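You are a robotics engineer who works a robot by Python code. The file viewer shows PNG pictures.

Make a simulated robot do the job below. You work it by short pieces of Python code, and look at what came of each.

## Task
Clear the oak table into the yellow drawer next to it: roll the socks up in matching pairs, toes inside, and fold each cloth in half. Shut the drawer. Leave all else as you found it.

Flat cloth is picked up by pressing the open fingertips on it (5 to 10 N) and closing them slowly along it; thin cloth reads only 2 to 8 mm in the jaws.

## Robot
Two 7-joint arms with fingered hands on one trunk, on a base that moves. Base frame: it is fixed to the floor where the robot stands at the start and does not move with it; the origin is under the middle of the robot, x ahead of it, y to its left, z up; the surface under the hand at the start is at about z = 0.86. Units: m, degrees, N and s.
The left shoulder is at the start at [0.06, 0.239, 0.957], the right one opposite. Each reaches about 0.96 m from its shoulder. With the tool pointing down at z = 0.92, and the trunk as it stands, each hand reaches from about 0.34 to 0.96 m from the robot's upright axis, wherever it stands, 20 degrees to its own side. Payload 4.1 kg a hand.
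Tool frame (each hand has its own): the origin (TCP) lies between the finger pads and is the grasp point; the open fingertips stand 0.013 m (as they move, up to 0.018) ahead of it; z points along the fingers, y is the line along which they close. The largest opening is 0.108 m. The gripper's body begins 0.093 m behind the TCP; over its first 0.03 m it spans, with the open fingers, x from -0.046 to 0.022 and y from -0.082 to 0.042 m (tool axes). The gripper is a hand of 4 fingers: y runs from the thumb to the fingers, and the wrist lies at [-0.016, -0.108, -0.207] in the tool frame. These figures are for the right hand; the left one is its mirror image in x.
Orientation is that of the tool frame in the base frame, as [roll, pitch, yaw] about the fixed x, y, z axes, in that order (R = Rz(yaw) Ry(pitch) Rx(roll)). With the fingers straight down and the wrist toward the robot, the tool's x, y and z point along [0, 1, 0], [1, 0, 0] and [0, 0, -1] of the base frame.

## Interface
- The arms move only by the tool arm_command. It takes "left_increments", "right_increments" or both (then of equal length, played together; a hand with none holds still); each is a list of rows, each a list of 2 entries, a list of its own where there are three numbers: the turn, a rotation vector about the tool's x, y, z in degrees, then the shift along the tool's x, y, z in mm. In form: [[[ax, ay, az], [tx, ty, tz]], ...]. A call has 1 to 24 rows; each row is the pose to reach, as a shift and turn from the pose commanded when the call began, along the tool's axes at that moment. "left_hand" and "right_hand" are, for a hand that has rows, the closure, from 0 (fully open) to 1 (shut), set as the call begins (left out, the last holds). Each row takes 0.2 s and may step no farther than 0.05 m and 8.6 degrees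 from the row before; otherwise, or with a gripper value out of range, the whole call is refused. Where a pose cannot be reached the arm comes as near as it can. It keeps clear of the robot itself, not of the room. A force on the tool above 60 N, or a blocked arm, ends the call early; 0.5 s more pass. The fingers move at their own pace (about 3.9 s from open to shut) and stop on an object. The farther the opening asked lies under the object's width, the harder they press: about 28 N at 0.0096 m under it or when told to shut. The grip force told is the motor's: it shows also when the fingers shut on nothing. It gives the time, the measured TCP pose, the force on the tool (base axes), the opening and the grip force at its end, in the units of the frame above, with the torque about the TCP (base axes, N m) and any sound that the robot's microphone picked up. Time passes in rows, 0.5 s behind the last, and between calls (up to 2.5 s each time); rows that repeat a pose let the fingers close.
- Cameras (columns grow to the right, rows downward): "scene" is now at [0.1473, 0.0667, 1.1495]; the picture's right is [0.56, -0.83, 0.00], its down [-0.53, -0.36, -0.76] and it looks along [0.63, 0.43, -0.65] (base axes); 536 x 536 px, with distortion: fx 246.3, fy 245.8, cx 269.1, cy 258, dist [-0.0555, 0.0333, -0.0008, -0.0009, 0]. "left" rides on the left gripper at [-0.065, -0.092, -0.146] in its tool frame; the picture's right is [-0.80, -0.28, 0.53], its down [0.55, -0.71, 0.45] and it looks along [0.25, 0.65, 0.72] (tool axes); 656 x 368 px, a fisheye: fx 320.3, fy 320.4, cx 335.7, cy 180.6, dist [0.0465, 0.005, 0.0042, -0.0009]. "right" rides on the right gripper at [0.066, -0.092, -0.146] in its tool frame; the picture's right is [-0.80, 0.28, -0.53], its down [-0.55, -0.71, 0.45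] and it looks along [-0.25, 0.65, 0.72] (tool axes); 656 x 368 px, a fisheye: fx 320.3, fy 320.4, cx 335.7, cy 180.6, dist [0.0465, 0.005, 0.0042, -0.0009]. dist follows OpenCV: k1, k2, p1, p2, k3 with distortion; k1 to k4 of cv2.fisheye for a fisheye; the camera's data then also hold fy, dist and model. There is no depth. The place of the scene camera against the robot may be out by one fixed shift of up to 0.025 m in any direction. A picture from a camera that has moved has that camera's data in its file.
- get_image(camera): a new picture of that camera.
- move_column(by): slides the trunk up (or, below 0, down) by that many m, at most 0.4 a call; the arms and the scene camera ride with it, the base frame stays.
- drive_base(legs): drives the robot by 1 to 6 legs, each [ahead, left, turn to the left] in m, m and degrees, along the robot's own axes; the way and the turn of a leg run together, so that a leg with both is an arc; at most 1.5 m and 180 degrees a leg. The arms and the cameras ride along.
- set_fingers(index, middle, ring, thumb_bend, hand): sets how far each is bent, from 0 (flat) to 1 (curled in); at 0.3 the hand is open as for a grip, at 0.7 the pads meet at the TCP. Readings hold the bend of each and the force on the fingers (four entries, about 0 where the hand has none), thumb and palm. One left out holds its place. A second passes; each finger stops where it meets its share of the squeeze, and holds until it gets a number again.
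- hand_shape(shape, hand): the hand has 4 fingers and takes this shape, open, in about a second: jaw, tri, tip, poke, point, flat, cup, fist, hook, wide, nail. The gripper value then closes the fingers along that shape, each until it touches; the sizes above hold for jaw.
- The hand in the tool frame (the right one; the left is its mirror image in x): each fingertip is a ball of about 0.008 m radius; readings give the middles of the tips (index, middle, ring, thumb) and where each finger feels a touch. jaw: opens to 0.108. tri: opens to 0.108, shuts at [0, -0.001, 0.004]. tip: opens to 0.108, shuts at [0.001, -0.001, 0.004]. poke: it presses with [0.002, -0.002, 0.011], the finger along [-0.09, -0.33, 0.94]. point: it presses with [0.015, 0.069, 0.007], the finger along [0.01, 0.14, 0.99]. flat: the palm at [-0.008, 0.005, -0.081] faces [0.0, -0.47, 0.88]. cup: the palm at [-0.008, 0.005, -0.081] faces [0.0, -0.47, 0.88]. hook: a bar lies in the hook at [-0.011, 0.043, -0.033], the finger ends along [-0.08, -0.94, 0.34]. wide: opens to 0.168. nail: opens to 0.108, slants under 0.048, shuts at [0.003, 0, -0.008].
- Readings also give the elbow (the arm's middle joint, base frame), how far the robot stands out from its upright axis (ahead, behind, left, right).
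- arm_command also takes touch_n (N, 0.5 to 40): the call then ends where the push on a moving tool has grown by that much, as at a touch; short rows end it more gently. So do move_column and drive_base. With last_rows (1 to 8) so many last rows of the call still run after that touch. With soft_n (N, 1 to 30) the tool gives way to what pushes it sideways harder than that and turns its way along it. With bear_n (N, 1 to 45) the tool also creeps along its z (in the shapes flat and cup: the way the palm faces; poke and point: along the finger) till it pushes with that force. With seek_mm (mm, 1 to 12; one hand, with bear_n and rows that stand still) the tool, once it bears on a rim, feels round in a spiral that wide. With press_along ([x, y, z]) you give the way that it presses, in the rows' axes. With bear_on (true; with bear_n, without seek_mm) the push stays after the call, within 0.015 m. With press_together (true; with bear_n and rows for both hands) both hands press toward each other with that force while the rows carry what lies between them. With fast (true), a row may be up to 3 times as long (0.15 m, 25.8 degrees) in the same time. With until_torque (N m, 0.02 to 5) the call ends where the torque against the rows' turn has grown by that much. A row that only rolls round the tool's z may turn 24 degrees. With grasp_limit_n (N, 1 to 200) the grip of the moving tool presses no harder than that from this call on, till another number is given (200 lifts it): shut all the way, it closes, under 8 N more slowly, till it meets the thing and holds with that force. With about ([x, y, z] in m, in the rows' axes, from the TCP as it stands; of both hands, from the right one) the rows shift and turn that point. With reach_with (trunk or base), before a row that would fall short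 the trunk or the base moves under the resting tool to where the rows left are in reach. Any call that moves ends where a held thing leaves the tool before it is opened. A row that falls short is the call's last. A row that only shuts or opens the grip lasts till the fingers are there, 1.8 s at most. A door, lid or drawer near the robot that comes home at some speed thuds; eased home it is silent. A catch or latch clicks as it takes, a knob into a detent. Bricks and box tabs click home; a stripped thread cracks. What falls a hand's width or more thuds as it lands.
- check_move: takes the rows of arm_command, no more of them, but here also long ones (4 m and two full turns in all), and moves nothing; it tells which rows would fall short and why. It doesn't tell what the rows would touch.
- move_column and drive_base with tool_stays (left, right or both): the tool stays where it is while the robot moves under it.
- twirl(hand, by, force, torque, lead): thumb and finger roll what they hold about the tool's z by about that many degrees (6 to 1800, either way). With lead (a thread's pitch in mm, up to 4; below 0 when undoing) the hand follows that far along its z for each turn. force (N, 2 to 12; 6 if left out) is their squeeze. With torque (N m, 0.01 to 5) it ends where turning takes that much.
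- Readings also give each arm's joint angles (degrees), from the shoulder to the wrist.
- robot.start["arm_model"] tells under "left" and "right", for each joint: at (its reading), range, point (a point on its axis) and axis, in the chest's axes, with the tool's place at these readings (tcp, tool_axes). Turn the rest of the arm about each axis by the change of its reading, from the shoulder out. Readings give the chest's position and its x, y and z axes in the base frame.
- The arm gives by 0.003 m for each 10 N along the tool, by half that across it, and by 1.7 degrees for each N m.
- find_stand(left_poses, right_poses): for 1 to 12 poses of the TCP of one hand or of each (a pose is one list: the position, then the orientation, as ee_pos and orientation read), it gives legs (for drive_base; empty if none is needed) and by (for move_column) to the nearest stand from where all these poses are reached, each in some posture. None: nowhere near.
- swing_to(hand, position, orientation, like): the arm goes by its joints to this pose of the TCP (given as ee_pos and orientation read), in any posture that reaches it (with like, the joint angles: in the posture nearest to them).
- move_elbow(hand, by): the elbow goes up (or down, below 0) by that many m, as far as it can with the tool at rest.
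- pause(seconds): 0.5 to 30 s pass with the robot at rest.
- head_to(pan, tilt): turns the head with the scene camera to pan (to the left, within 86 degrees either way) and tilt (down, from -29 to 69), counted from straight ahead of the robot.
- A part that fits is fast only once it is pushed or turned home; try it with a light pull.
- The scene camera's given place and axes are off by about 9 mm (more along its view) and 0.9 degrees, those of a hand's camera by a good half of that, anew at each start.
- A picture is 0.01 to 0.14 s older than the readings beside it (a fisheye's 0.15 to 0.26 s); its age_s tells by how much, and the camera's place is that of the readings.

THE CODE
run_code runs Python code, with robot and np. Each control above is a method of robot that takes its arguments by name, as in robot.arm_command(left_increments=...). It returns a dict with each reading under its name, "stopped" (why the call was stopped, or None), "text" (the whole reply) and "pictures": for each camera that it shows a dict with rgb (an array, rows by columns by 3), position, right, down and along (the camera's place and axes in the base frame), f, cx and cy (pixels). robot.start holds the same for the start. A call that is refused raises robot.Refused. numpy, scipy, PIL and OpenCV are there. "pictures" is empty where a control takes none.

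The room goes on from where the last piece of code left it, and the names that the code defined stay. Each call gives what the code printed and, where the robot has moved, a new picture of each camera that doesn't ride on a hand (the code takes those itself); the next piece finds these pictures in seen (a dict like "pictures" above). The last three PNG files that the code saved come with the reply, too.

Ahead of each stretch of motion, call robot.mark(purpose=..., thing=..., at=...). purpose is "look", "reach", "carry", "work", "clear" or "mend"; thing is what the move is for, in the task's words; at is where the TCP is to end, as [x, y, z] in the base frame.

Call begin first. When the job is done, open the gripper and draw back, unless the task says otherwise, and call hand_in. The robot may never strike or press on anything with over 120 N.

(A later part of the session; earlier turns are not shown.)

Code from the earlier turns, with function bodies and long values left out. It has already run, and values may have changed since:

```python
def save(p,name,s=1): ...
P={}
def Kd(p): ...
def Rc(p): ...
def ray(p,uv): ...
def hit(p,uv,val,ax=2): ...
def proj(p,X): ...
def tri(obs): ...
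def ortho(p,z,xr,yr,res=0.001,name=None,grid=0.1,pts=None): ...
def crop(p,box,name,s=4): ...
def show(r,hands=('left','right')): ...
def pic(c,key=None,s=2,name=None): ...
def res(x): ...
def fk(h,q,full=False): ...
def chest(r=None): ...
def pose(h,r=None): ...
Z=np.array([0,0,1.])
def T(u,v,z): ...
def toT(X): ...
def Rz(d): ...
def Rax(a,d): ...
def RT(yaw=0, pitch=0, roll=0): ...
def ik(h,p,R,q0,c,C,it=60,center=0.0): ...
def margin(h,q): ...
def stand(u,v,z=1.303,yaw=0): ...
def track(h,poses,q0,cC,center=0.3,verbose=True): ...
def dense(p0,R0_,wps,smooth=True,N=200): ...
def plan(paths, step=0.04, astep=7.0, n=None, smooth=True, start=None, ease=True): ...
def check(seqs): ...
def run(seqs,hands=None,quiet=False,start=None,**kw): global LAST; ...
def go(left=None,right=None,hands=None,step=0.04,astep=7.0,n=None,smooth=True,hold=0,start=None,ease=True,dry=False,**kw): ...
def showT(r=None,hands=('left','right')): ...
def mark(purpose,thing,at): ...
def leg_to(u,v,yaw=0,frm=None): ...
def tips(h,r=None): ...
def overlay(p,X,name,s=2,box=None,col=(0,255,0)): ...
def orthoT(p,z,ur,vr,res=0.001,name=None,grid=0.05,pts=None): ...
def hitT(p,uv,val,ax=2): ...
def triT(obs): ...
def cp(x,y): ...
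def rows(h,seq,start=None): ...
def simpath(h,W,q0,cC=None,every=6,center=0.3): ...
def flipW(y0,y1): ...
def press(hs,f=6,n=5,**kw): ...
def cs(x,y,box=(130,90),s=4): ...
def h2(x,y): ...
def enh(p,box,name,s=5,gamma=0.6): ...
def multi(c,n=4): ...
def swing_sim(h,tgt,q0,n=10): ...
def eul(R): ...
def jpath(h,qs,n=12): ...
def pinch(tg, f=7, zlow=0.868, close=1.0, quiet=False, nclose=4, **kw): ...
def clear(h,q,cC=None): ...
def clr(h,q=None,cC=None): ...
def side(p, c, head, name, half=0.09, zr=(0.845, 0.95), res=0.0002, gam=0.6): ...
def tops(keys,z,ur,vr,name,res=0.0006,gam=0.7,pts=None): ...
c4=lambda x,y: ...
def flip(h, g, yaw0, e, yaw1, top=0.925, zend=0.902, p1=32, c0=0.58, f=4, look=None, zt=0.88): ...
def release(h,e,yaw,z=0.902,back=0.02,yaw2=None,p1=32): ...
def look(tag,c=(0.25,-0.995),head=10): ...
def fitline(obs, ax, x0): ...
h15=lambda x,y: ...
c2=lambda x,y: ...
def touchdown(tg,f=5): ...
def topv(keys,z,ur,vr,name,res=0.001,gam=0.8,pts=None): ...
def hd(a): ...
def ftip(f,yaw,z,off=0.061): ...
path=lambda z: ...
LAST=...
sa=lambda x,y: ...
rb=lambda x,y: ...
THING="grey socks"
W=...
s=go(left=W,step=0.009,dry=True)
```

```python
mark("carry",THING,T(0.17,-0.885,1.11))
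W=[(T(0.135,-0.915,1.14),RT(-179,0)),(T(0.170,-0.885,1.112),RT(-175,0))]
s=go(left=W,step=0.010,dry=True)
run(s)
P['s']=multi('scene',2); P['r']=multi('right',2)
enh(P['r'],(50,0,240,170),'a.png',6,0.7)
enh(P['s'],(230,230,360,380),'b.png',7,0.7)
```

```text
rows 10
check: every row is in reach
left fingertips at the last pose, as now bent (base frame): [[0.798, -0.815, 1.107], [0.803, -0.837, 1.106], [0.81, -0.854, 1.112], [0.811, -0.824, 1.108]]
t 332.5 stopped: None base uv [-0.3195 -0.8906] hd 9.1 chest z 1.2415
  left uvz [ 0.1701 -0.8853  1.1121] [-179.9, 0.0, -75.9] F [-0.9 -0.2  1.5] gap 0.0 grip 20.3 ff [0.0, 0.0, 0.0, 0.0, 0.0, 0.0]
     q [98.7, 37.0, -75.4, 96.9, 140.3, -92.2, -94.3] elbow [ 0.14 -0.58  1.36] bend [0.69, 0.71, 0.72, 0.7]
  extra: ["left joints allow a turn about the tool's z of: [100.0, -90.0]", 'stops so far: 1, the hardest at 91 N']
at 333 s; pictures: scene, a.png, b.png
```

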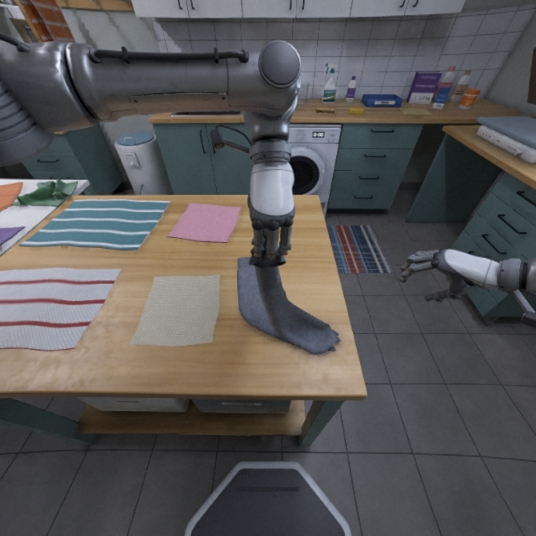

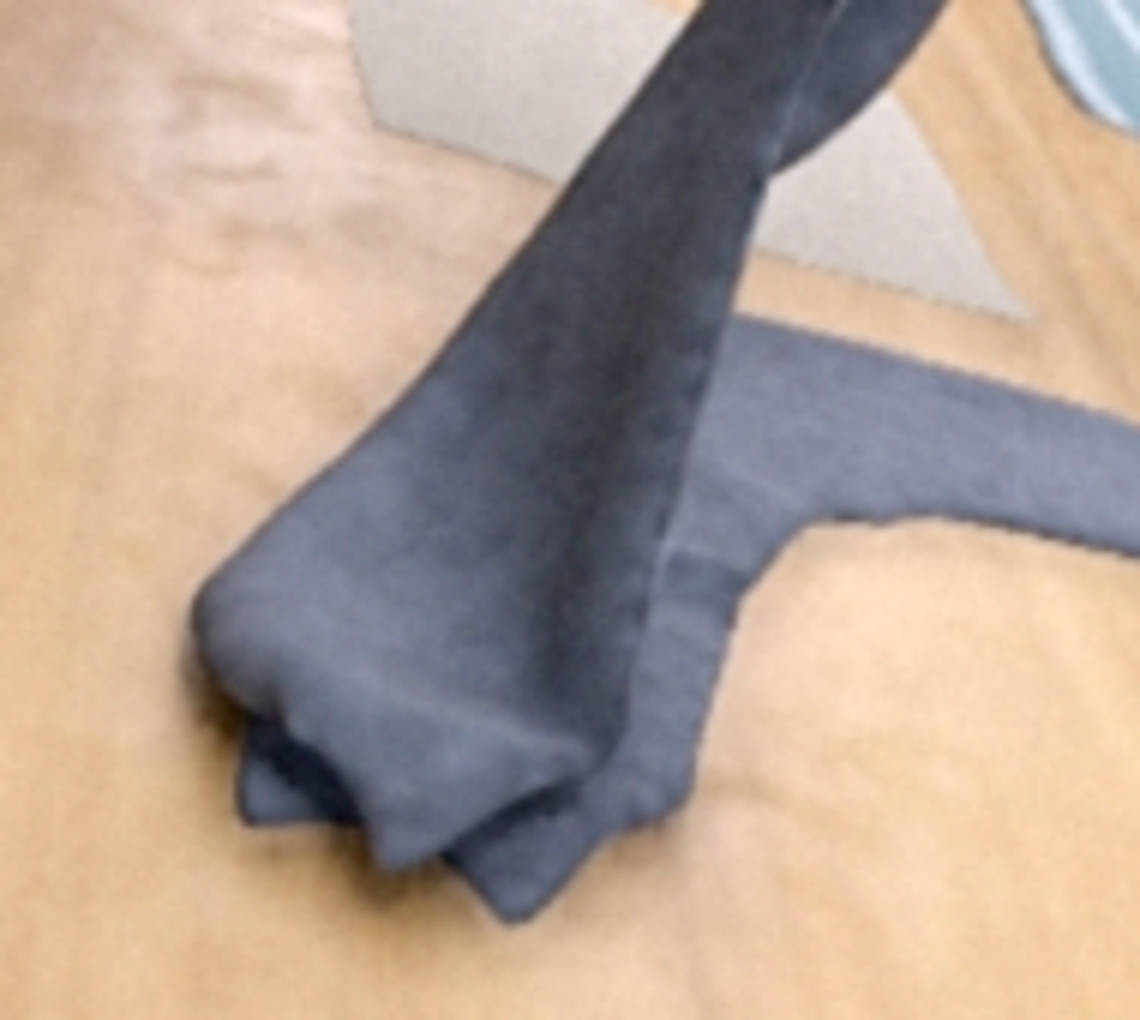

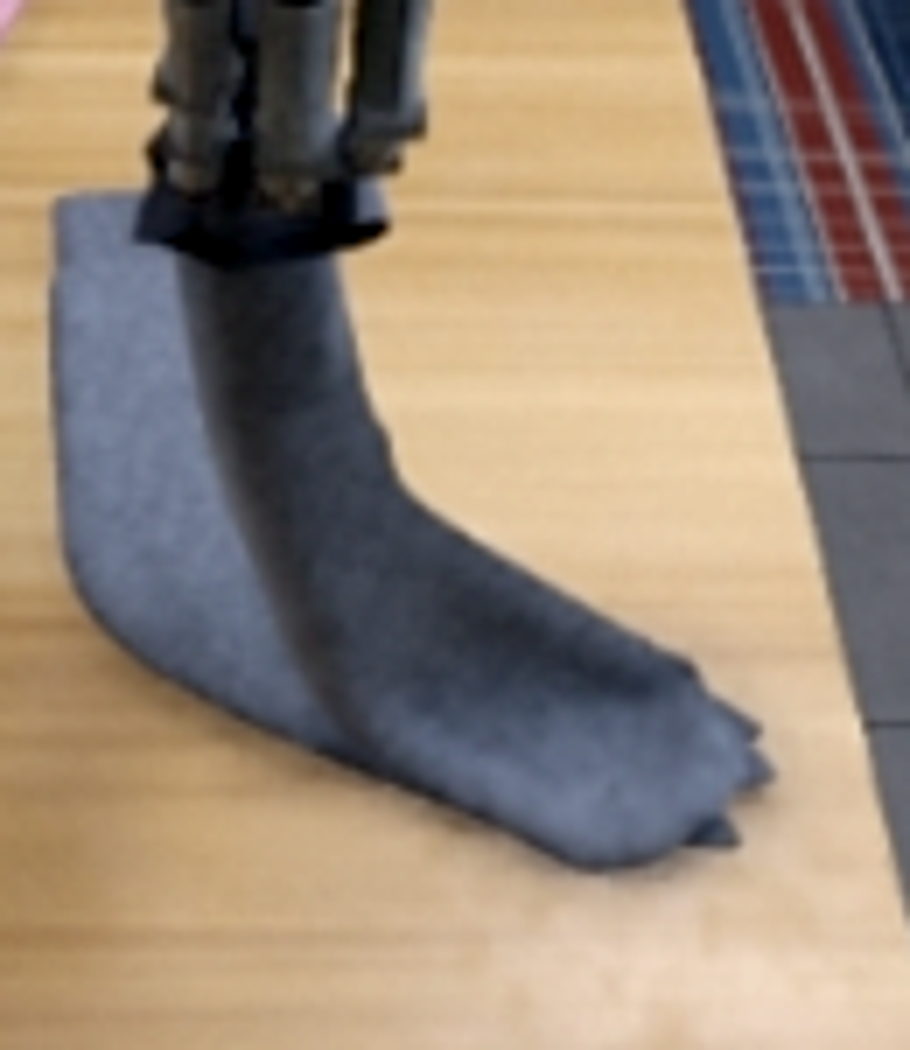

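```python
mark("carry",THING,T(0.355,-0.832,0.89))
W=[(T(0.21,-0.855,1.06),RT(-170,0)),(T(0.27,-0.835,0.99),RT(-160,0))]
W2=[(T(0.325,-0.83,0.93),RT(-150,4)),(T(0.358,-0.832,0.89),RT(-145,6))]
s=go(left=W+W2,step=0.012,dry=True)
q=simpath('left',[pose('left')]+W+W2,LAST['left_joint angles'])
print(clr('left',q))
```

```text
rows 26
check: left hand would fall short: row 24 (row 24: the arm is stretched; short by 0.006 m and 1.0 degrees; the last pose is in reach with the trunk moved by -0.05 m; with reach_with the robot looks for a place from which the rows are in reach)
left fingertips at the last pose, as now bent (base frame): [[0.969, -0.738, 0.885], [0.985, -0.754, 0.884], [1.0, -0.766, 0.89], [0.986, -0.739, 0.885]]
   [ 0.17 -0.89  1.11] [ 94.  36. -70.  97. 137. -96. -91.] e0.000 m19 el [ 0.14 -0.58  1.33]
   [ 0.31 -0.83  0.94] [  81.   28.  -77.   60.  127.  -93. -105.] e0.000 m22 el [ 0.15 -0.6   1.23]
   [ 0.36 -0.83  0.89] [  78.   10.  -58.   21.  107. -104. -118.] e0.003 m11 el [ 0.14 -0.71  1.18]
left worst err 0.003 min margin 11
elbow [ 0.14 -0.71  1.18] fore [ 0.45 -0.82  1.12] cap [ 0.44 -0.85  1.15] j7 [ 0.47 -0.77  1.09] cam [ 0.4  -0.72  1.03]
at 333 s; pictures: scene
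```

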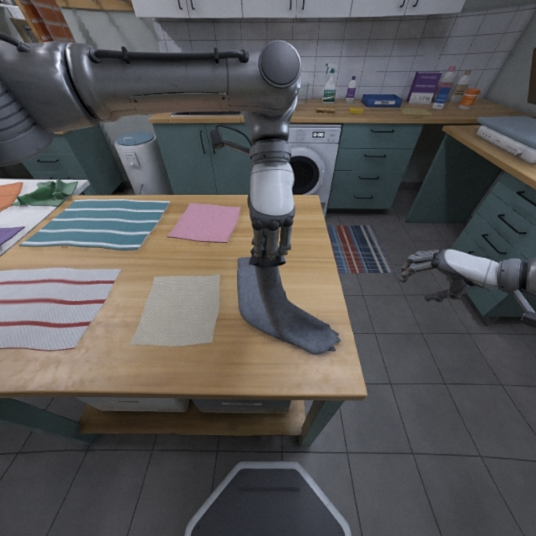

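```python
W2=[(T(0.322,-0.83,0.932),RT(-150,-4)),(T(0.355,-0.832,0.892),RT(-145,-8))]
s=plan({'left':W+W2},step=0.012); t=check(s)
if 'every row' in t:
    run(s)
    P['s']=multi('scene',2); P['r']=multi('right',2); P['l']=multi('left',2)
    enh(P['r'],(50,0,330,170),'a.png',4,0.7)
    enh(P['s'],(220,220,360,380),'b.png',6,0.7); save(P['l'],'l.png',2)
```

```text
check: every row is in reach
left fingertips at the last pose, as now bent (base frame): [[0.967, -0.737, 0.887], [0.983, -0.754, 0.886], [0.997, -0.766, 0.892], [0.983, -0.739, 0.889]]
t 339.0 stopped: None base uv [-0.3195 -0.8906] hd 9.1 chest z 1.2427
  left uvz [ 0.3547 -0.8322  0.891 ] [-172.2, 0.2, -46.3] F [ 0.1 -0.   1.8] gap 0.0 grip 20.2 ff [0.0, 0.0, 0.0, 0.1, 0.1, 0.0]
     q [82.4, 24.8, -85.0, 57.9, 122.1, -81.2, -102.5] elbow [ 0.15 -0.62  1.22] bend [0.69, 0.71, 0.72, 0.7]
  extra: ["left joints allow a turn about the tool's z of: [90.0, -60.0]", 'stops so far: 1, the hardest at 91 N']
at 339 s; pictures: scene, a.png, b.png, l.png
```

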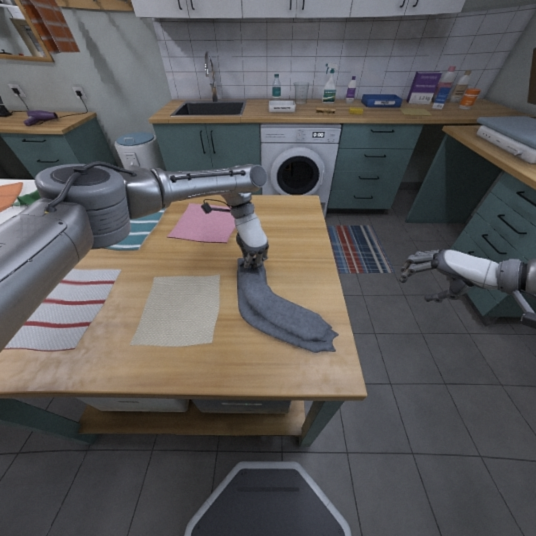

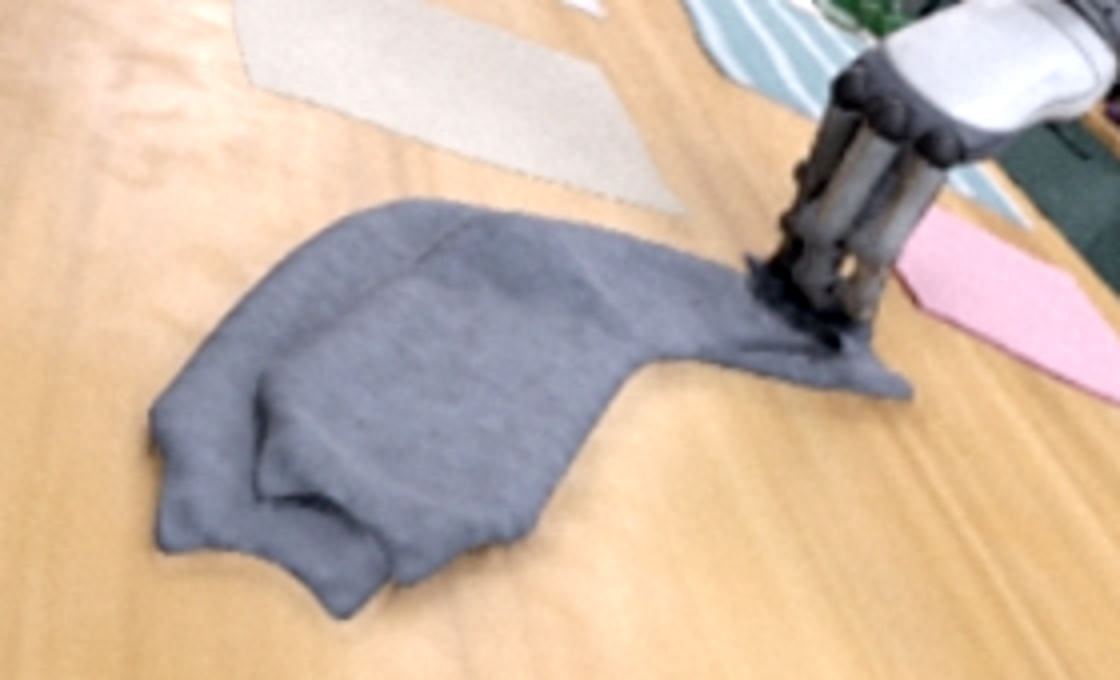

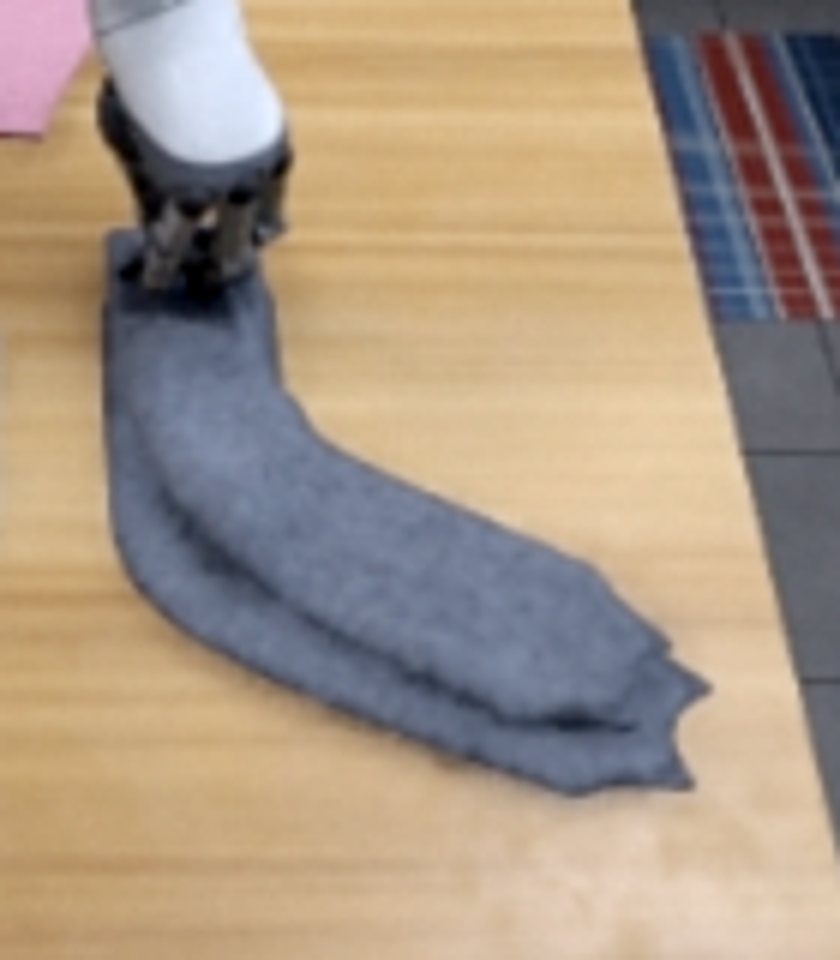

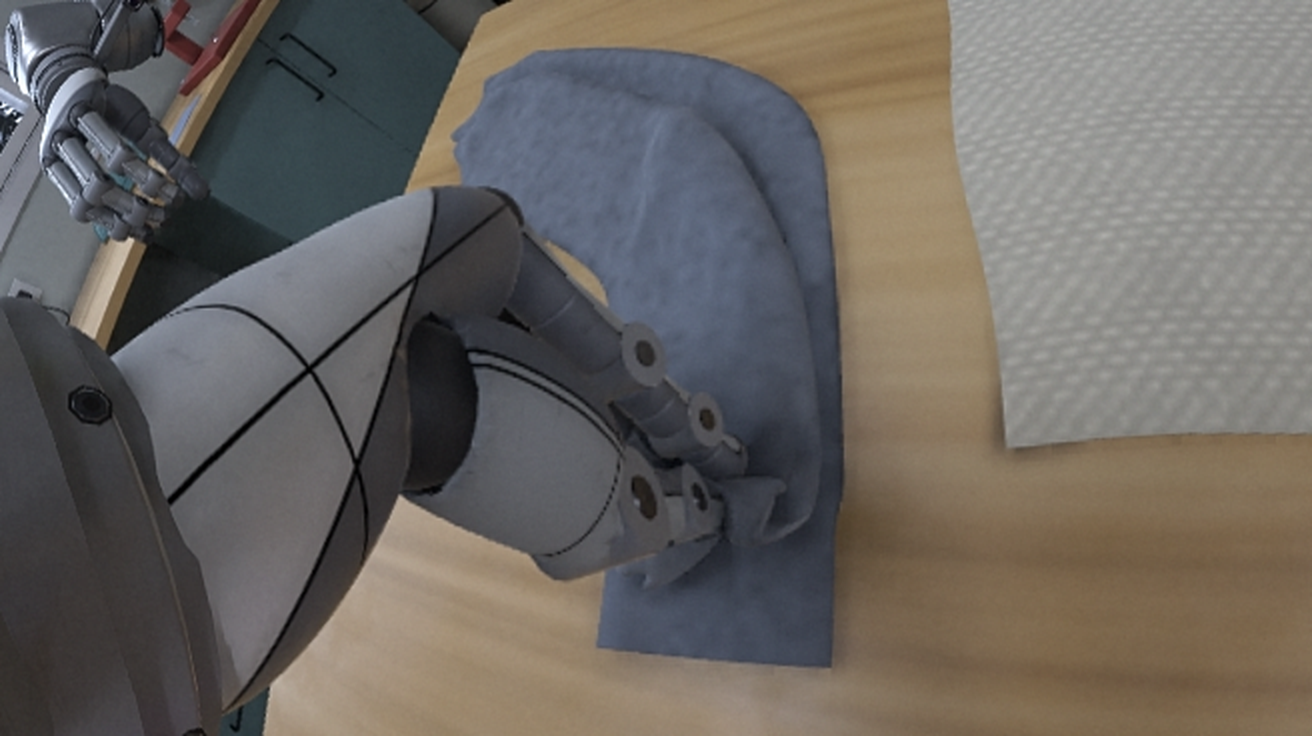

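```python
tops(['s','r'],0.865,(0.06,0.30),(-1.11,-0.85),'a.png',res=0.0004)
```

```text
at 339 s; pictures: a.png
```

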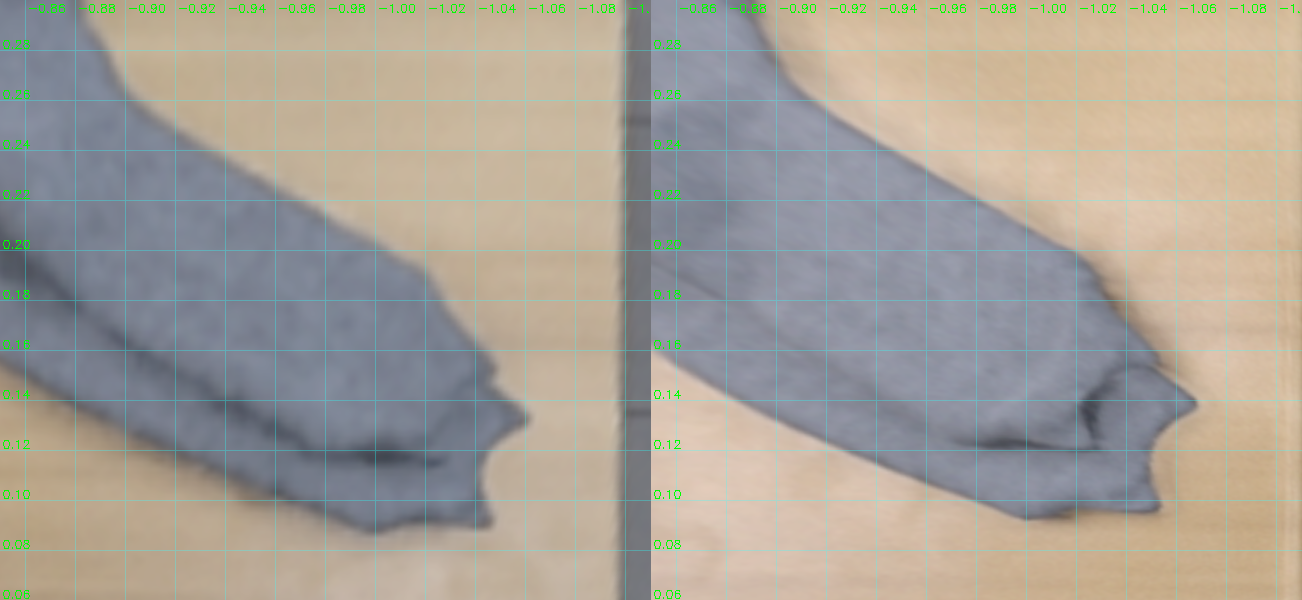

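```python
G=T(0.137,-1.009,0.881); Rg=RT(66,0)
mark("reach",THING,G)
WL=[(T(0.358,-0.83,0.897),RT(-145,-8)),(T(0.36,-0.825,0.925),RT(-140,-6)),(T(0.35,-0.76,0.98),RT(-105,5)),(T(0.33,-0.66,0.99),RT(-58,20))]
WR=[(T(0.19,-1.20,0.965),RT(51,18)),(T(0.17,-1.13,0.96),RT(57,10)),(T(0.145,-1.04,0.945),RT(63,3)),(G+0.025*Z,Rg)]
s1=plan({'left':WL[:1],'right':WR[:1]},n=5)
s2=plan({'left':WL[1:],'right':WR[1:]},step=0.025,astep=7,start={'left':WL[0],'right':WR[0]})
s={h:s1[h]+s2[h] for h in s1}; print(len(s['left']))
t=check(s)
q=simpath('left',[pose('left')]+WL,LAST['left_joint angles']); print(clr('left',q))
q=simpath('right',[pose('right')]+WR,LAST['right_joint angles']); print(clr('right',q))
if 'every row' in t:
    run(s,hands={'left':0.5,'right':0.6})
    P['s']=multi('scene',2); P['r']=multi('right',2); P['l']=multi('left',2)
    save(P['r'],'r.png',2); save(P['l'],'l.png',2); enh(P['s'],(220,220,380,380),'b.png',6,0.7)
```

```text
21
check: every row is in reach
left fingertips at the last pose, as now bent (base frame): [[0.919, -0.591, 0.987], [0.936, -0.576, 0.986], [0.947, -0.561, 0.991], [0.921, -0.575, 0.984]]
right fingertips at the last pose, as now bent (base frame): [[0.79, -0.919, 0.901], [0.808, -0.923, 0.902], [0.825, -0.926, 0.906], [0.783, -0.989, 0.903]]
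   [ 0.35 -0.83  0.89] [  78.   24.  -76.   58.  114.  -86. -101.] e0.000 m29 el [ 0.15 -0.62  1.2 ]
   [ 0.35 -0.77  0.98] [ 67.  42. -54.  77. 113. -80. -67.] e0.000 m35 el [ 0.11 -0.49  1.18]
   [ 0.34 -0.68  0.99] [ 41.  58. -34. 104.  96. -54. -32.] e0.000 m40 el [-0.01 -0.37  1.12]
   [ 0.33 -0.66  0.99] [ 35.  61. -31. 110.  89. -46. -20.] e0.000 m34 el [-0.05 -0.35  1.11]
left worst err 0.000 min margin 28
elbow [-0.05 -0.35  1.11] fore [ 0.21 -0.55  1.17] cap [ 0.18 -0.58  1.18] j7 [ 0.25 -0.51  1.15] cam [ 0.2  -0.58  1.1 ]
   [ 0.2  -1.24  0.97] [ 20.  94. -55. 115.  -3.  14.  72.] e0.000 m29 el [-0.19 -1.51  1.26]
   [ 0.14 -1.03  0.93] [ 106.   60. -143.  121.  -57.   -8.  148.] e0.000 m4 el [ 0.06 -1.34  1.4 ]
   [ 0.14 -1.01  0.91] [ 103.   54. -143.  121.  -46.  -12.  137.] e0.000 m4 el [ 0.09 -1.32  1.38]
right worst err 0.000 min margin 4
elbow [ 0.09 -1.32  1.38] fore [ 0.14 -1.17  1.09] cap [ 0.16 -1.2   1.07] j7 [ 0.11 -1.11  1.11] cam [ 0.04 -1.07  1.05]
t 344.5 stopped: None base uv [-0.3195 -0.8906] hd 9.1 chest z 1.242
  left uvz [ 0.329  -0.6601  0.9903] [159.7, 0.0, 41.4] F [-1.5  0.8 -0.1] gap 0.0537 grip 0.0 ff [0.0, 0.0, 0.1, 0.0, 0.0, 0.0]
     q [81.8, 76.0, -95.5, 109.2, 133.9, -12.3, -45.2] elbow [-0.01 -0.35  1.32] bend [0.5, 0.5, 0.5, 0.5]
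  right uvz [ 0.1361 -1.009   0.9064] [-179.8, 0.2, 165.1] F [-2.  -0.4 -0.1] gap 0.043 grip 0.0 ff [0.0, 0.1, 0.0, 0.0, 0.0, 0.0]
     q [96.3, 60.7, -136.7, 127.8, -13.7, -15.0, 97.5] elbow [ 0.06 -1.35  1.35] bend [0.54, 0.54, 0.54, 0.54]
  extra: ["left joints allow a turn about the tool's z of: [170.0, -40.0]", "right joints allow a turn about the tool's z of: [120.0, -360.0]", 'stops so far: 1, the hardest at 91 N']
at 344 s; pictures: scene, r.png, l.png, b.png
```

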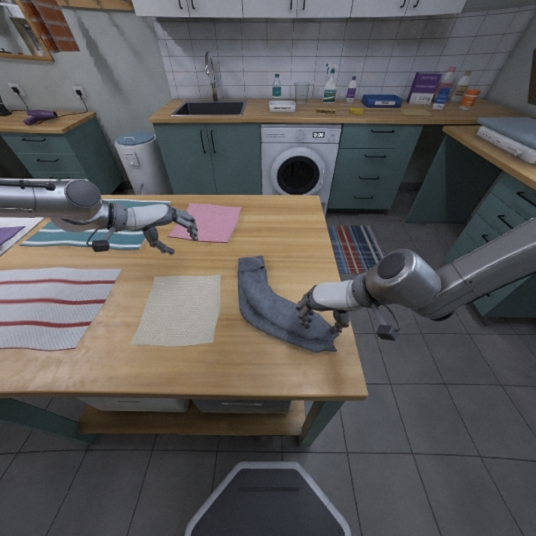

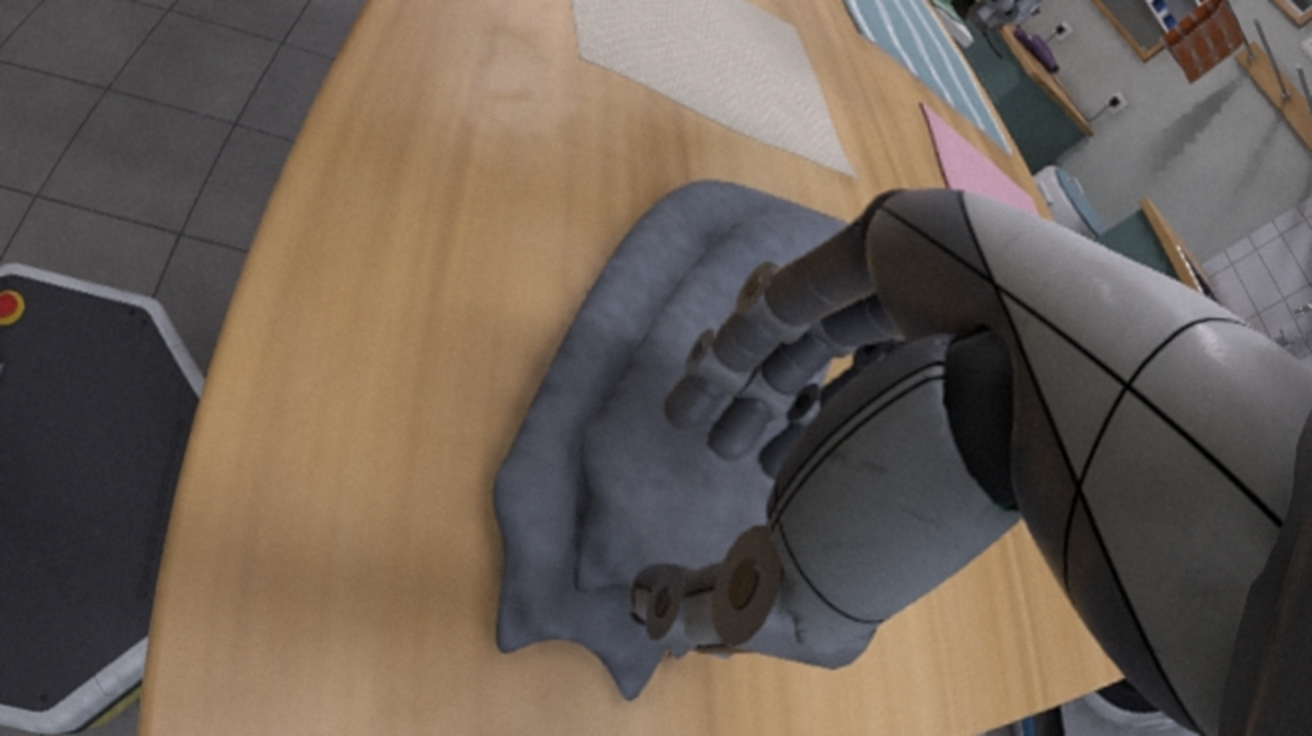

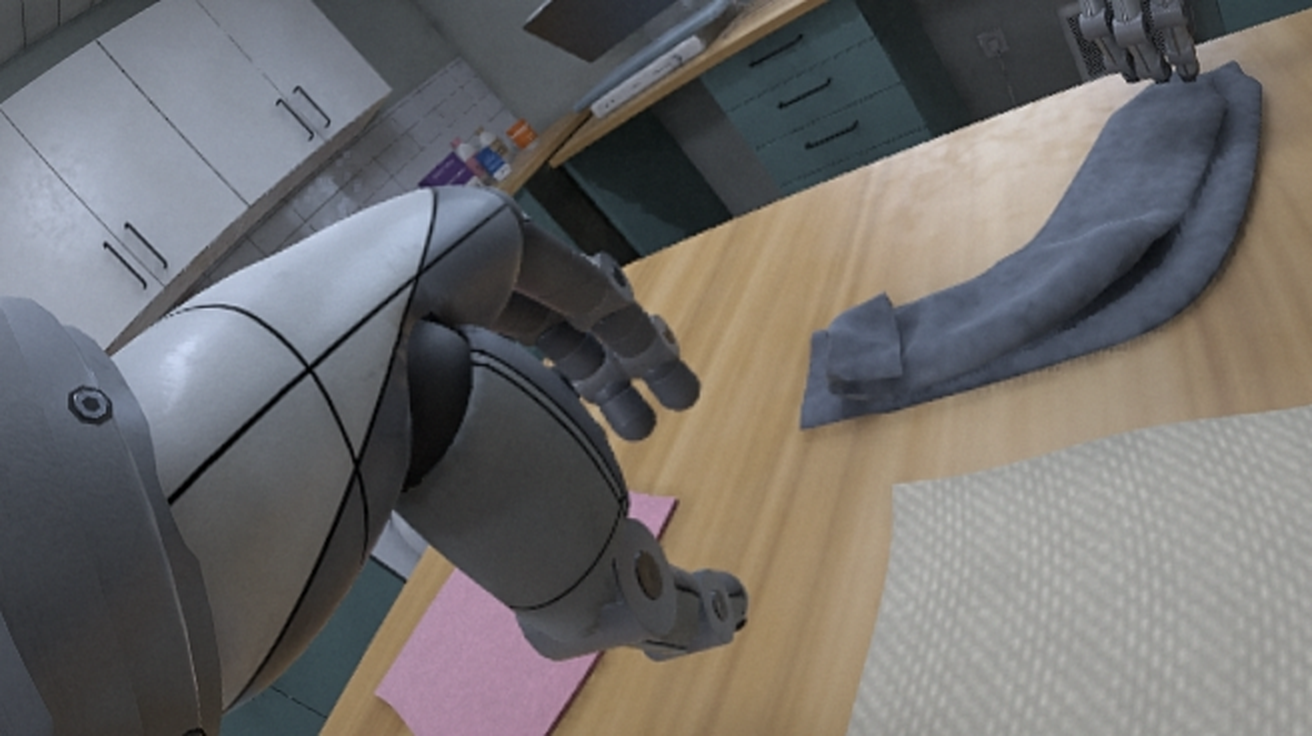

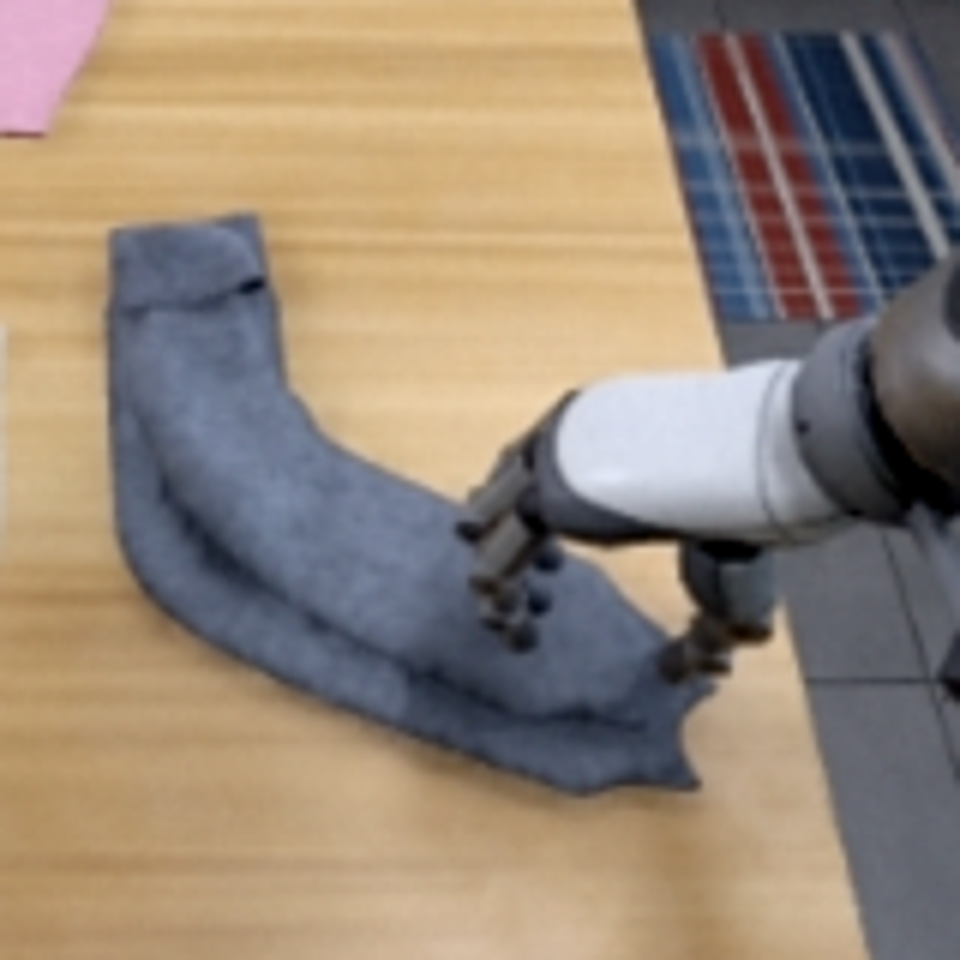

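```python
tp=toT(tips('right')); print(np.round(tp,3))
tops(['r'],0.865,(0.06,0.24),(-1.09,-0.92),'a.png',res=0.0003,pts=tp[:,:2])
Rg=RT(66,3); G=T(0.1355,-1.008,0.880)
mark("reach",THING,G)
go(right=[(G+0.010*Z,Rg)],step=0.01,quiet=True)
pinch({'right':(G,Rg)},f=6,grasp_limit_n=20)
P['r2']=multi('right',2); enh(P['r2'],(220,130,460,368),'b.png',4,0.7)
```

```text
[[ 0.141 -0.979  0.902]
 [ 0.158 -0.987  0.902]
 [ 0.173 -0.992  0.907]
 [ 0.126 -1.036  0.904]]
touch [array([ 0.1353, -1.0076,  0.8755])] stopped
press [(np.float64(0.875), 6.0)]
t 351.4 stopped: None base uv [-0.3195 -0.8906] hd 9.1 chest z 1.2421
  right uvz [ 0.1365 -1.0075  0.8758] [177.0, -0.1, 164.7] F [-0.2  1.1  6.1] gap 0.0 grip 20.0 ff [0.0, 0.0, 0.0, 0.0, 0.1, 0.0]
     q [85.7, 62.0, -129.7, 124.7, -17.9, -15.6, 95.9] elbow [ 0.06 -1.38  1.3 ] bend [0.7, 0.71, 0.72, 0.7]
  extra: ['left_mean force: [-1.59, 1.29, 1.16]', 'right_mean force: [-1.1, 1.78, 6.1]', "right joints allow a turn about the tool's z of: [120.0, -310.0]", 'stops so far: 1, the hardest at 91 N']
at 351 s; pictures: scene, a.png, b.png
```

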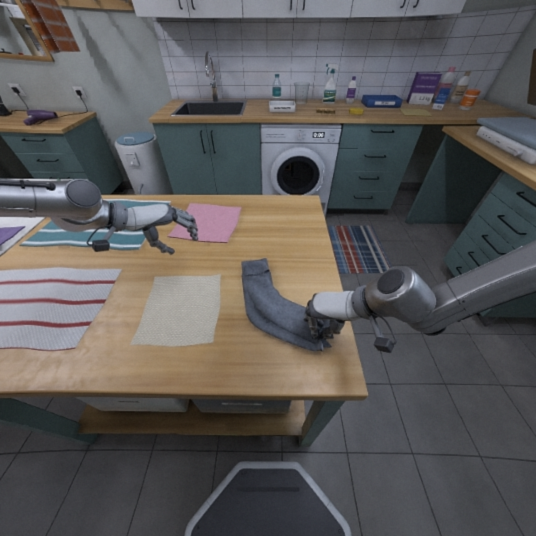

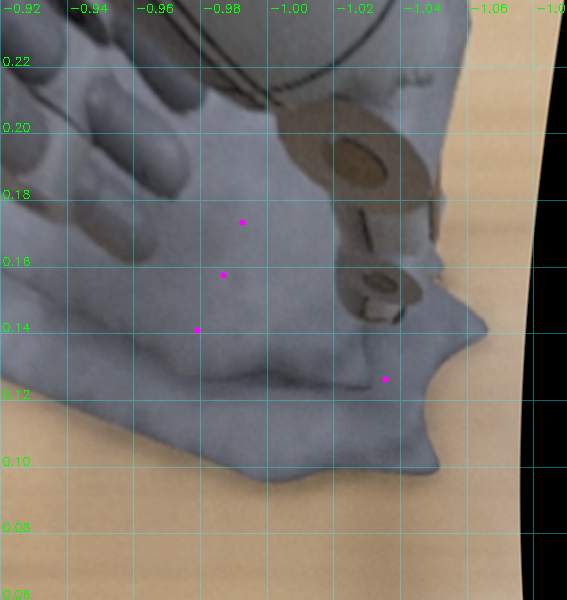

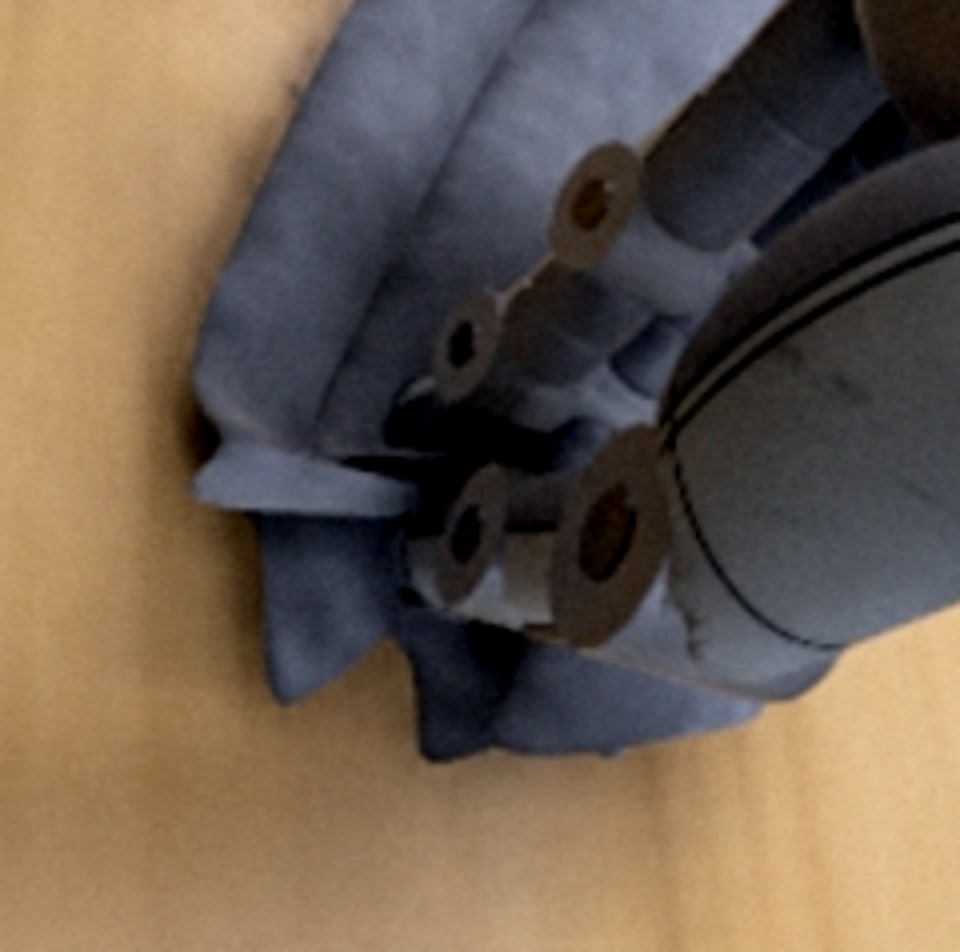

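```python
W=[(T(0.143,-0.995,0.92),RT(64,3)),(T(0.175,-0.955,1.05),RT(50,3)),(T(0.17,-0.94,1.18),RT(30,0)),(T(0.12,-0.94,1.255),RT(15,0))]
s=plan({'right':W},step=0.02); print(len(s['right'])); t=check(s)
q=simpath('right',[pose('right')]+W,LAST['right_joint angles']); print(clr('right',q))
W2=[(T(0.12,-0.94,1.255),RT(15,0)),(T(0.17,-0.93,1.17),RT(15,5)),(T(0.30,-0.90,1.02),RT(10,10)),(T(0.41,-0.89,0.90),RT(0,15))]
q=simpath('right',W2,q); print(clr('right',q))
```

```text
21
check: right hand would fall short: row 20, 21 (row 20: joint 1, 3, 4 at its end (1 is at the shoulder); short by 0.008 m and 1.0 degrees; another posture of the arm reaches the last pose; with reach_with the robot looks for a place from which the rows are in reach)
right fingertips at the last pose, as now bent (base frame): [[0.759, -0.88, 1.248], [0.767, -0.897, 1.247], [0.773, -0.914, 1.251], [0.75, -0.895, 1.248]]
   [ 0.14 -1.01  0.88] [  71.   66. -111.  131.   16.  -24.   56.] e0.000 m13 el [ 0.03 -1.41  1.24]
   [ 0.17 -0.95  1.09] [ 121.   61. -129.  141.   33.  -30.   93.] e0.000 m3 el [ 0.03 -1.32  1.48]
   [ 0.12 -0.94  1.25] [ 154.   61. -118.  143.   90.  -48.   96.] e0.016 m1 el [-0.1  -1.28  1.6 ]
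right worst err 0.016 min margin 1
elbow [-0.1  -1.28  1.6 ] fore [-0.02 -1.    1.43] cap [-0.05 -1.01  1.4 ] j7 [ 0.03 -0.98  1.47] cam [ 0.02 -0.9   1.41]
   [ 0.12 -0.94  1.25] [ 154.   61. -118.  143.   90.  -48.   96.] e0.016 m1 el [-0.1  -1.28  1.6 ]
   [ 0.25 -0.91  1.07] [ 101.   49. -103.  133.   39.  -69.  110.] e0.000 m11 el [ 0.11 -1.27  1.38]
   [ 0.41 -0.89  0.9 ] [ 65.  28. -83.  92.  15. -72.  94.] e0.000 m43 el [ 0.12 -1.21  1.11]
right worst err 0.025 min margin 1
elbow [ 0.12 -1.21  1.11] fore [ 0.21 -0.91  1.02] cap [ 0.18 -0.91  0.99] j7 [ 0.25 -0.91  1.07] cam [ 0.28 -0.82  1.02]
at 351 s; pictures: scene
```

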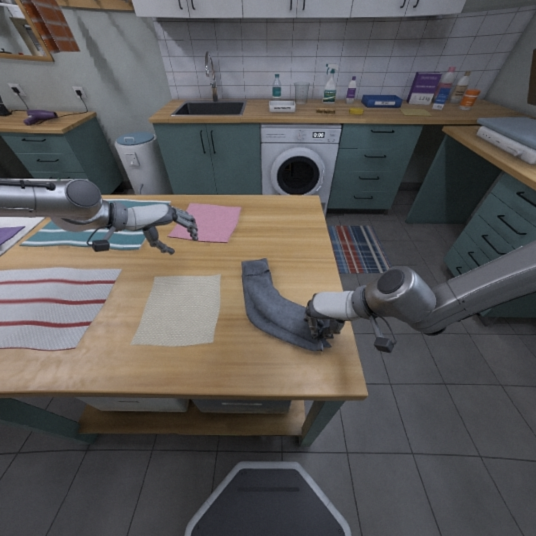

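```python
W=[(T(0.143,-0.995,0.92),RT(64,3)),(T(0.19,-0.955,1.05),RT(50,0)),(T(0.205,-0.94,1.18),RT(30,-3)),(T(0.19,-0.935,1.255),RT(15,-5))]
s=plan({'right':W},step=0.018); print(len(s['right'])); t=check(s)
q=simpath('right',[pose('right')]+W,LAST['right_joint angles']); print(clr('right',q))
W2=[W[-1],(T(0.24,-0.93,1.17),RT(15,0)),(T(0.37,-0.90,1.02),RT(10,10)),(T(0.49,-0.89,0.90),RT(0,15))]
q=simpath('right',W2,q); print(clr('right',q))
if 'every row' in t:
    mark("work",THING,W[-1][0]); run(s)
    P['s']=multi('scene',1); P['r']=multi('right',1); P['l']=multi('left',1)
    save(P['r'],'r.png',2); save(P['l'],'l.png',2); save(P['s'],'s.png',2)
```

```text
23
check: every row is in reach
right fingertips at the last pose, as now bent (base frame): [[0.827, -0.864, 1.248], [0.835, -0.881, 1.247], [0.841, -0.898, 1.251], [0.818, -0.879, 1.249]]
   [ 0.14 -1.01  0.88] [  71.   66. -111.  131.   16.  -24.   56.] e0.000 m13 el [ 0.03 -1.41  1.24]
   [ 0.2  -0.95  1.08] [ 115.   62. -118.  137.   50.  -34.   77.] e0.000 m7 el [ 0.04 -1.33  1.45]
   [ 0.19 -0.94  1.26] [119.  61. -83. 131.  91. -72.  84.] e0.000 m13 el [ 0.03 -1.31  1.49]
right worst err 0.000 min margin 7
elbow [ 0.03 -1.31  1.49] fore [ 0.05 -0.98  1.44] cap [ 0.01 -0.99  1.41] j7 [ 0.11 -0.97  1.47] cam [ 0.1  -0.89  1.41]
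   [ 0.19 -0.94  1.25] [115.  61. -79. 131.  90. -76.  84.] e0.000 m13 el [ 0.04 -1.31  1.47]
   [ 0.33 -0.91  1.07] [ 87.  47. -86. 119.  44. -72.  91.] e0.000 m25 el [ 0.12 -1.28  1.29]
   [ 0.49 -0.89  0.9 ] [ 66.  22. -78.  72.  18. -61.  85.] e0.000 m45 el [ 0.12 -1.17  1.11]
right worst err 0.000 min margin 12
elbow [ 0.12 -1.17  1.11] fore [ 0.29 -0.9   1.02] cap [ 0.26 -0.9   0.99] j7 [ 0.33 -0.91  1.07] cam [ 0.36 -0.82  1.02]
t 357.2 stopped: None base uv [-0.3195 -0.8906] hd 9.1 chest z 1.2417
  right uvz [ 0.1892 -0.9357  1.2522] [-174.9, 0.0, 114.4] F [-1.1  0.3 -1. ] gap 0.0 grip 19.9 ff [0.0, 0.0, 0.0, 0.0, 0.0, 0.1]
     q [158.6, 49.9, -132.0, 131.1, 104.4, -33.5, 77.8] elbow [-0.1  -1.2   1.63] bend [0.7, 0.71, 0.72, 0.7]
  extra: ["right joints allow a turn about the tool's z of: [100.0, -230.0]", 'stops so far: 1, the hardest at 91 N']
at 358 s; pictures: scene, r.png, l.png, s.png
```

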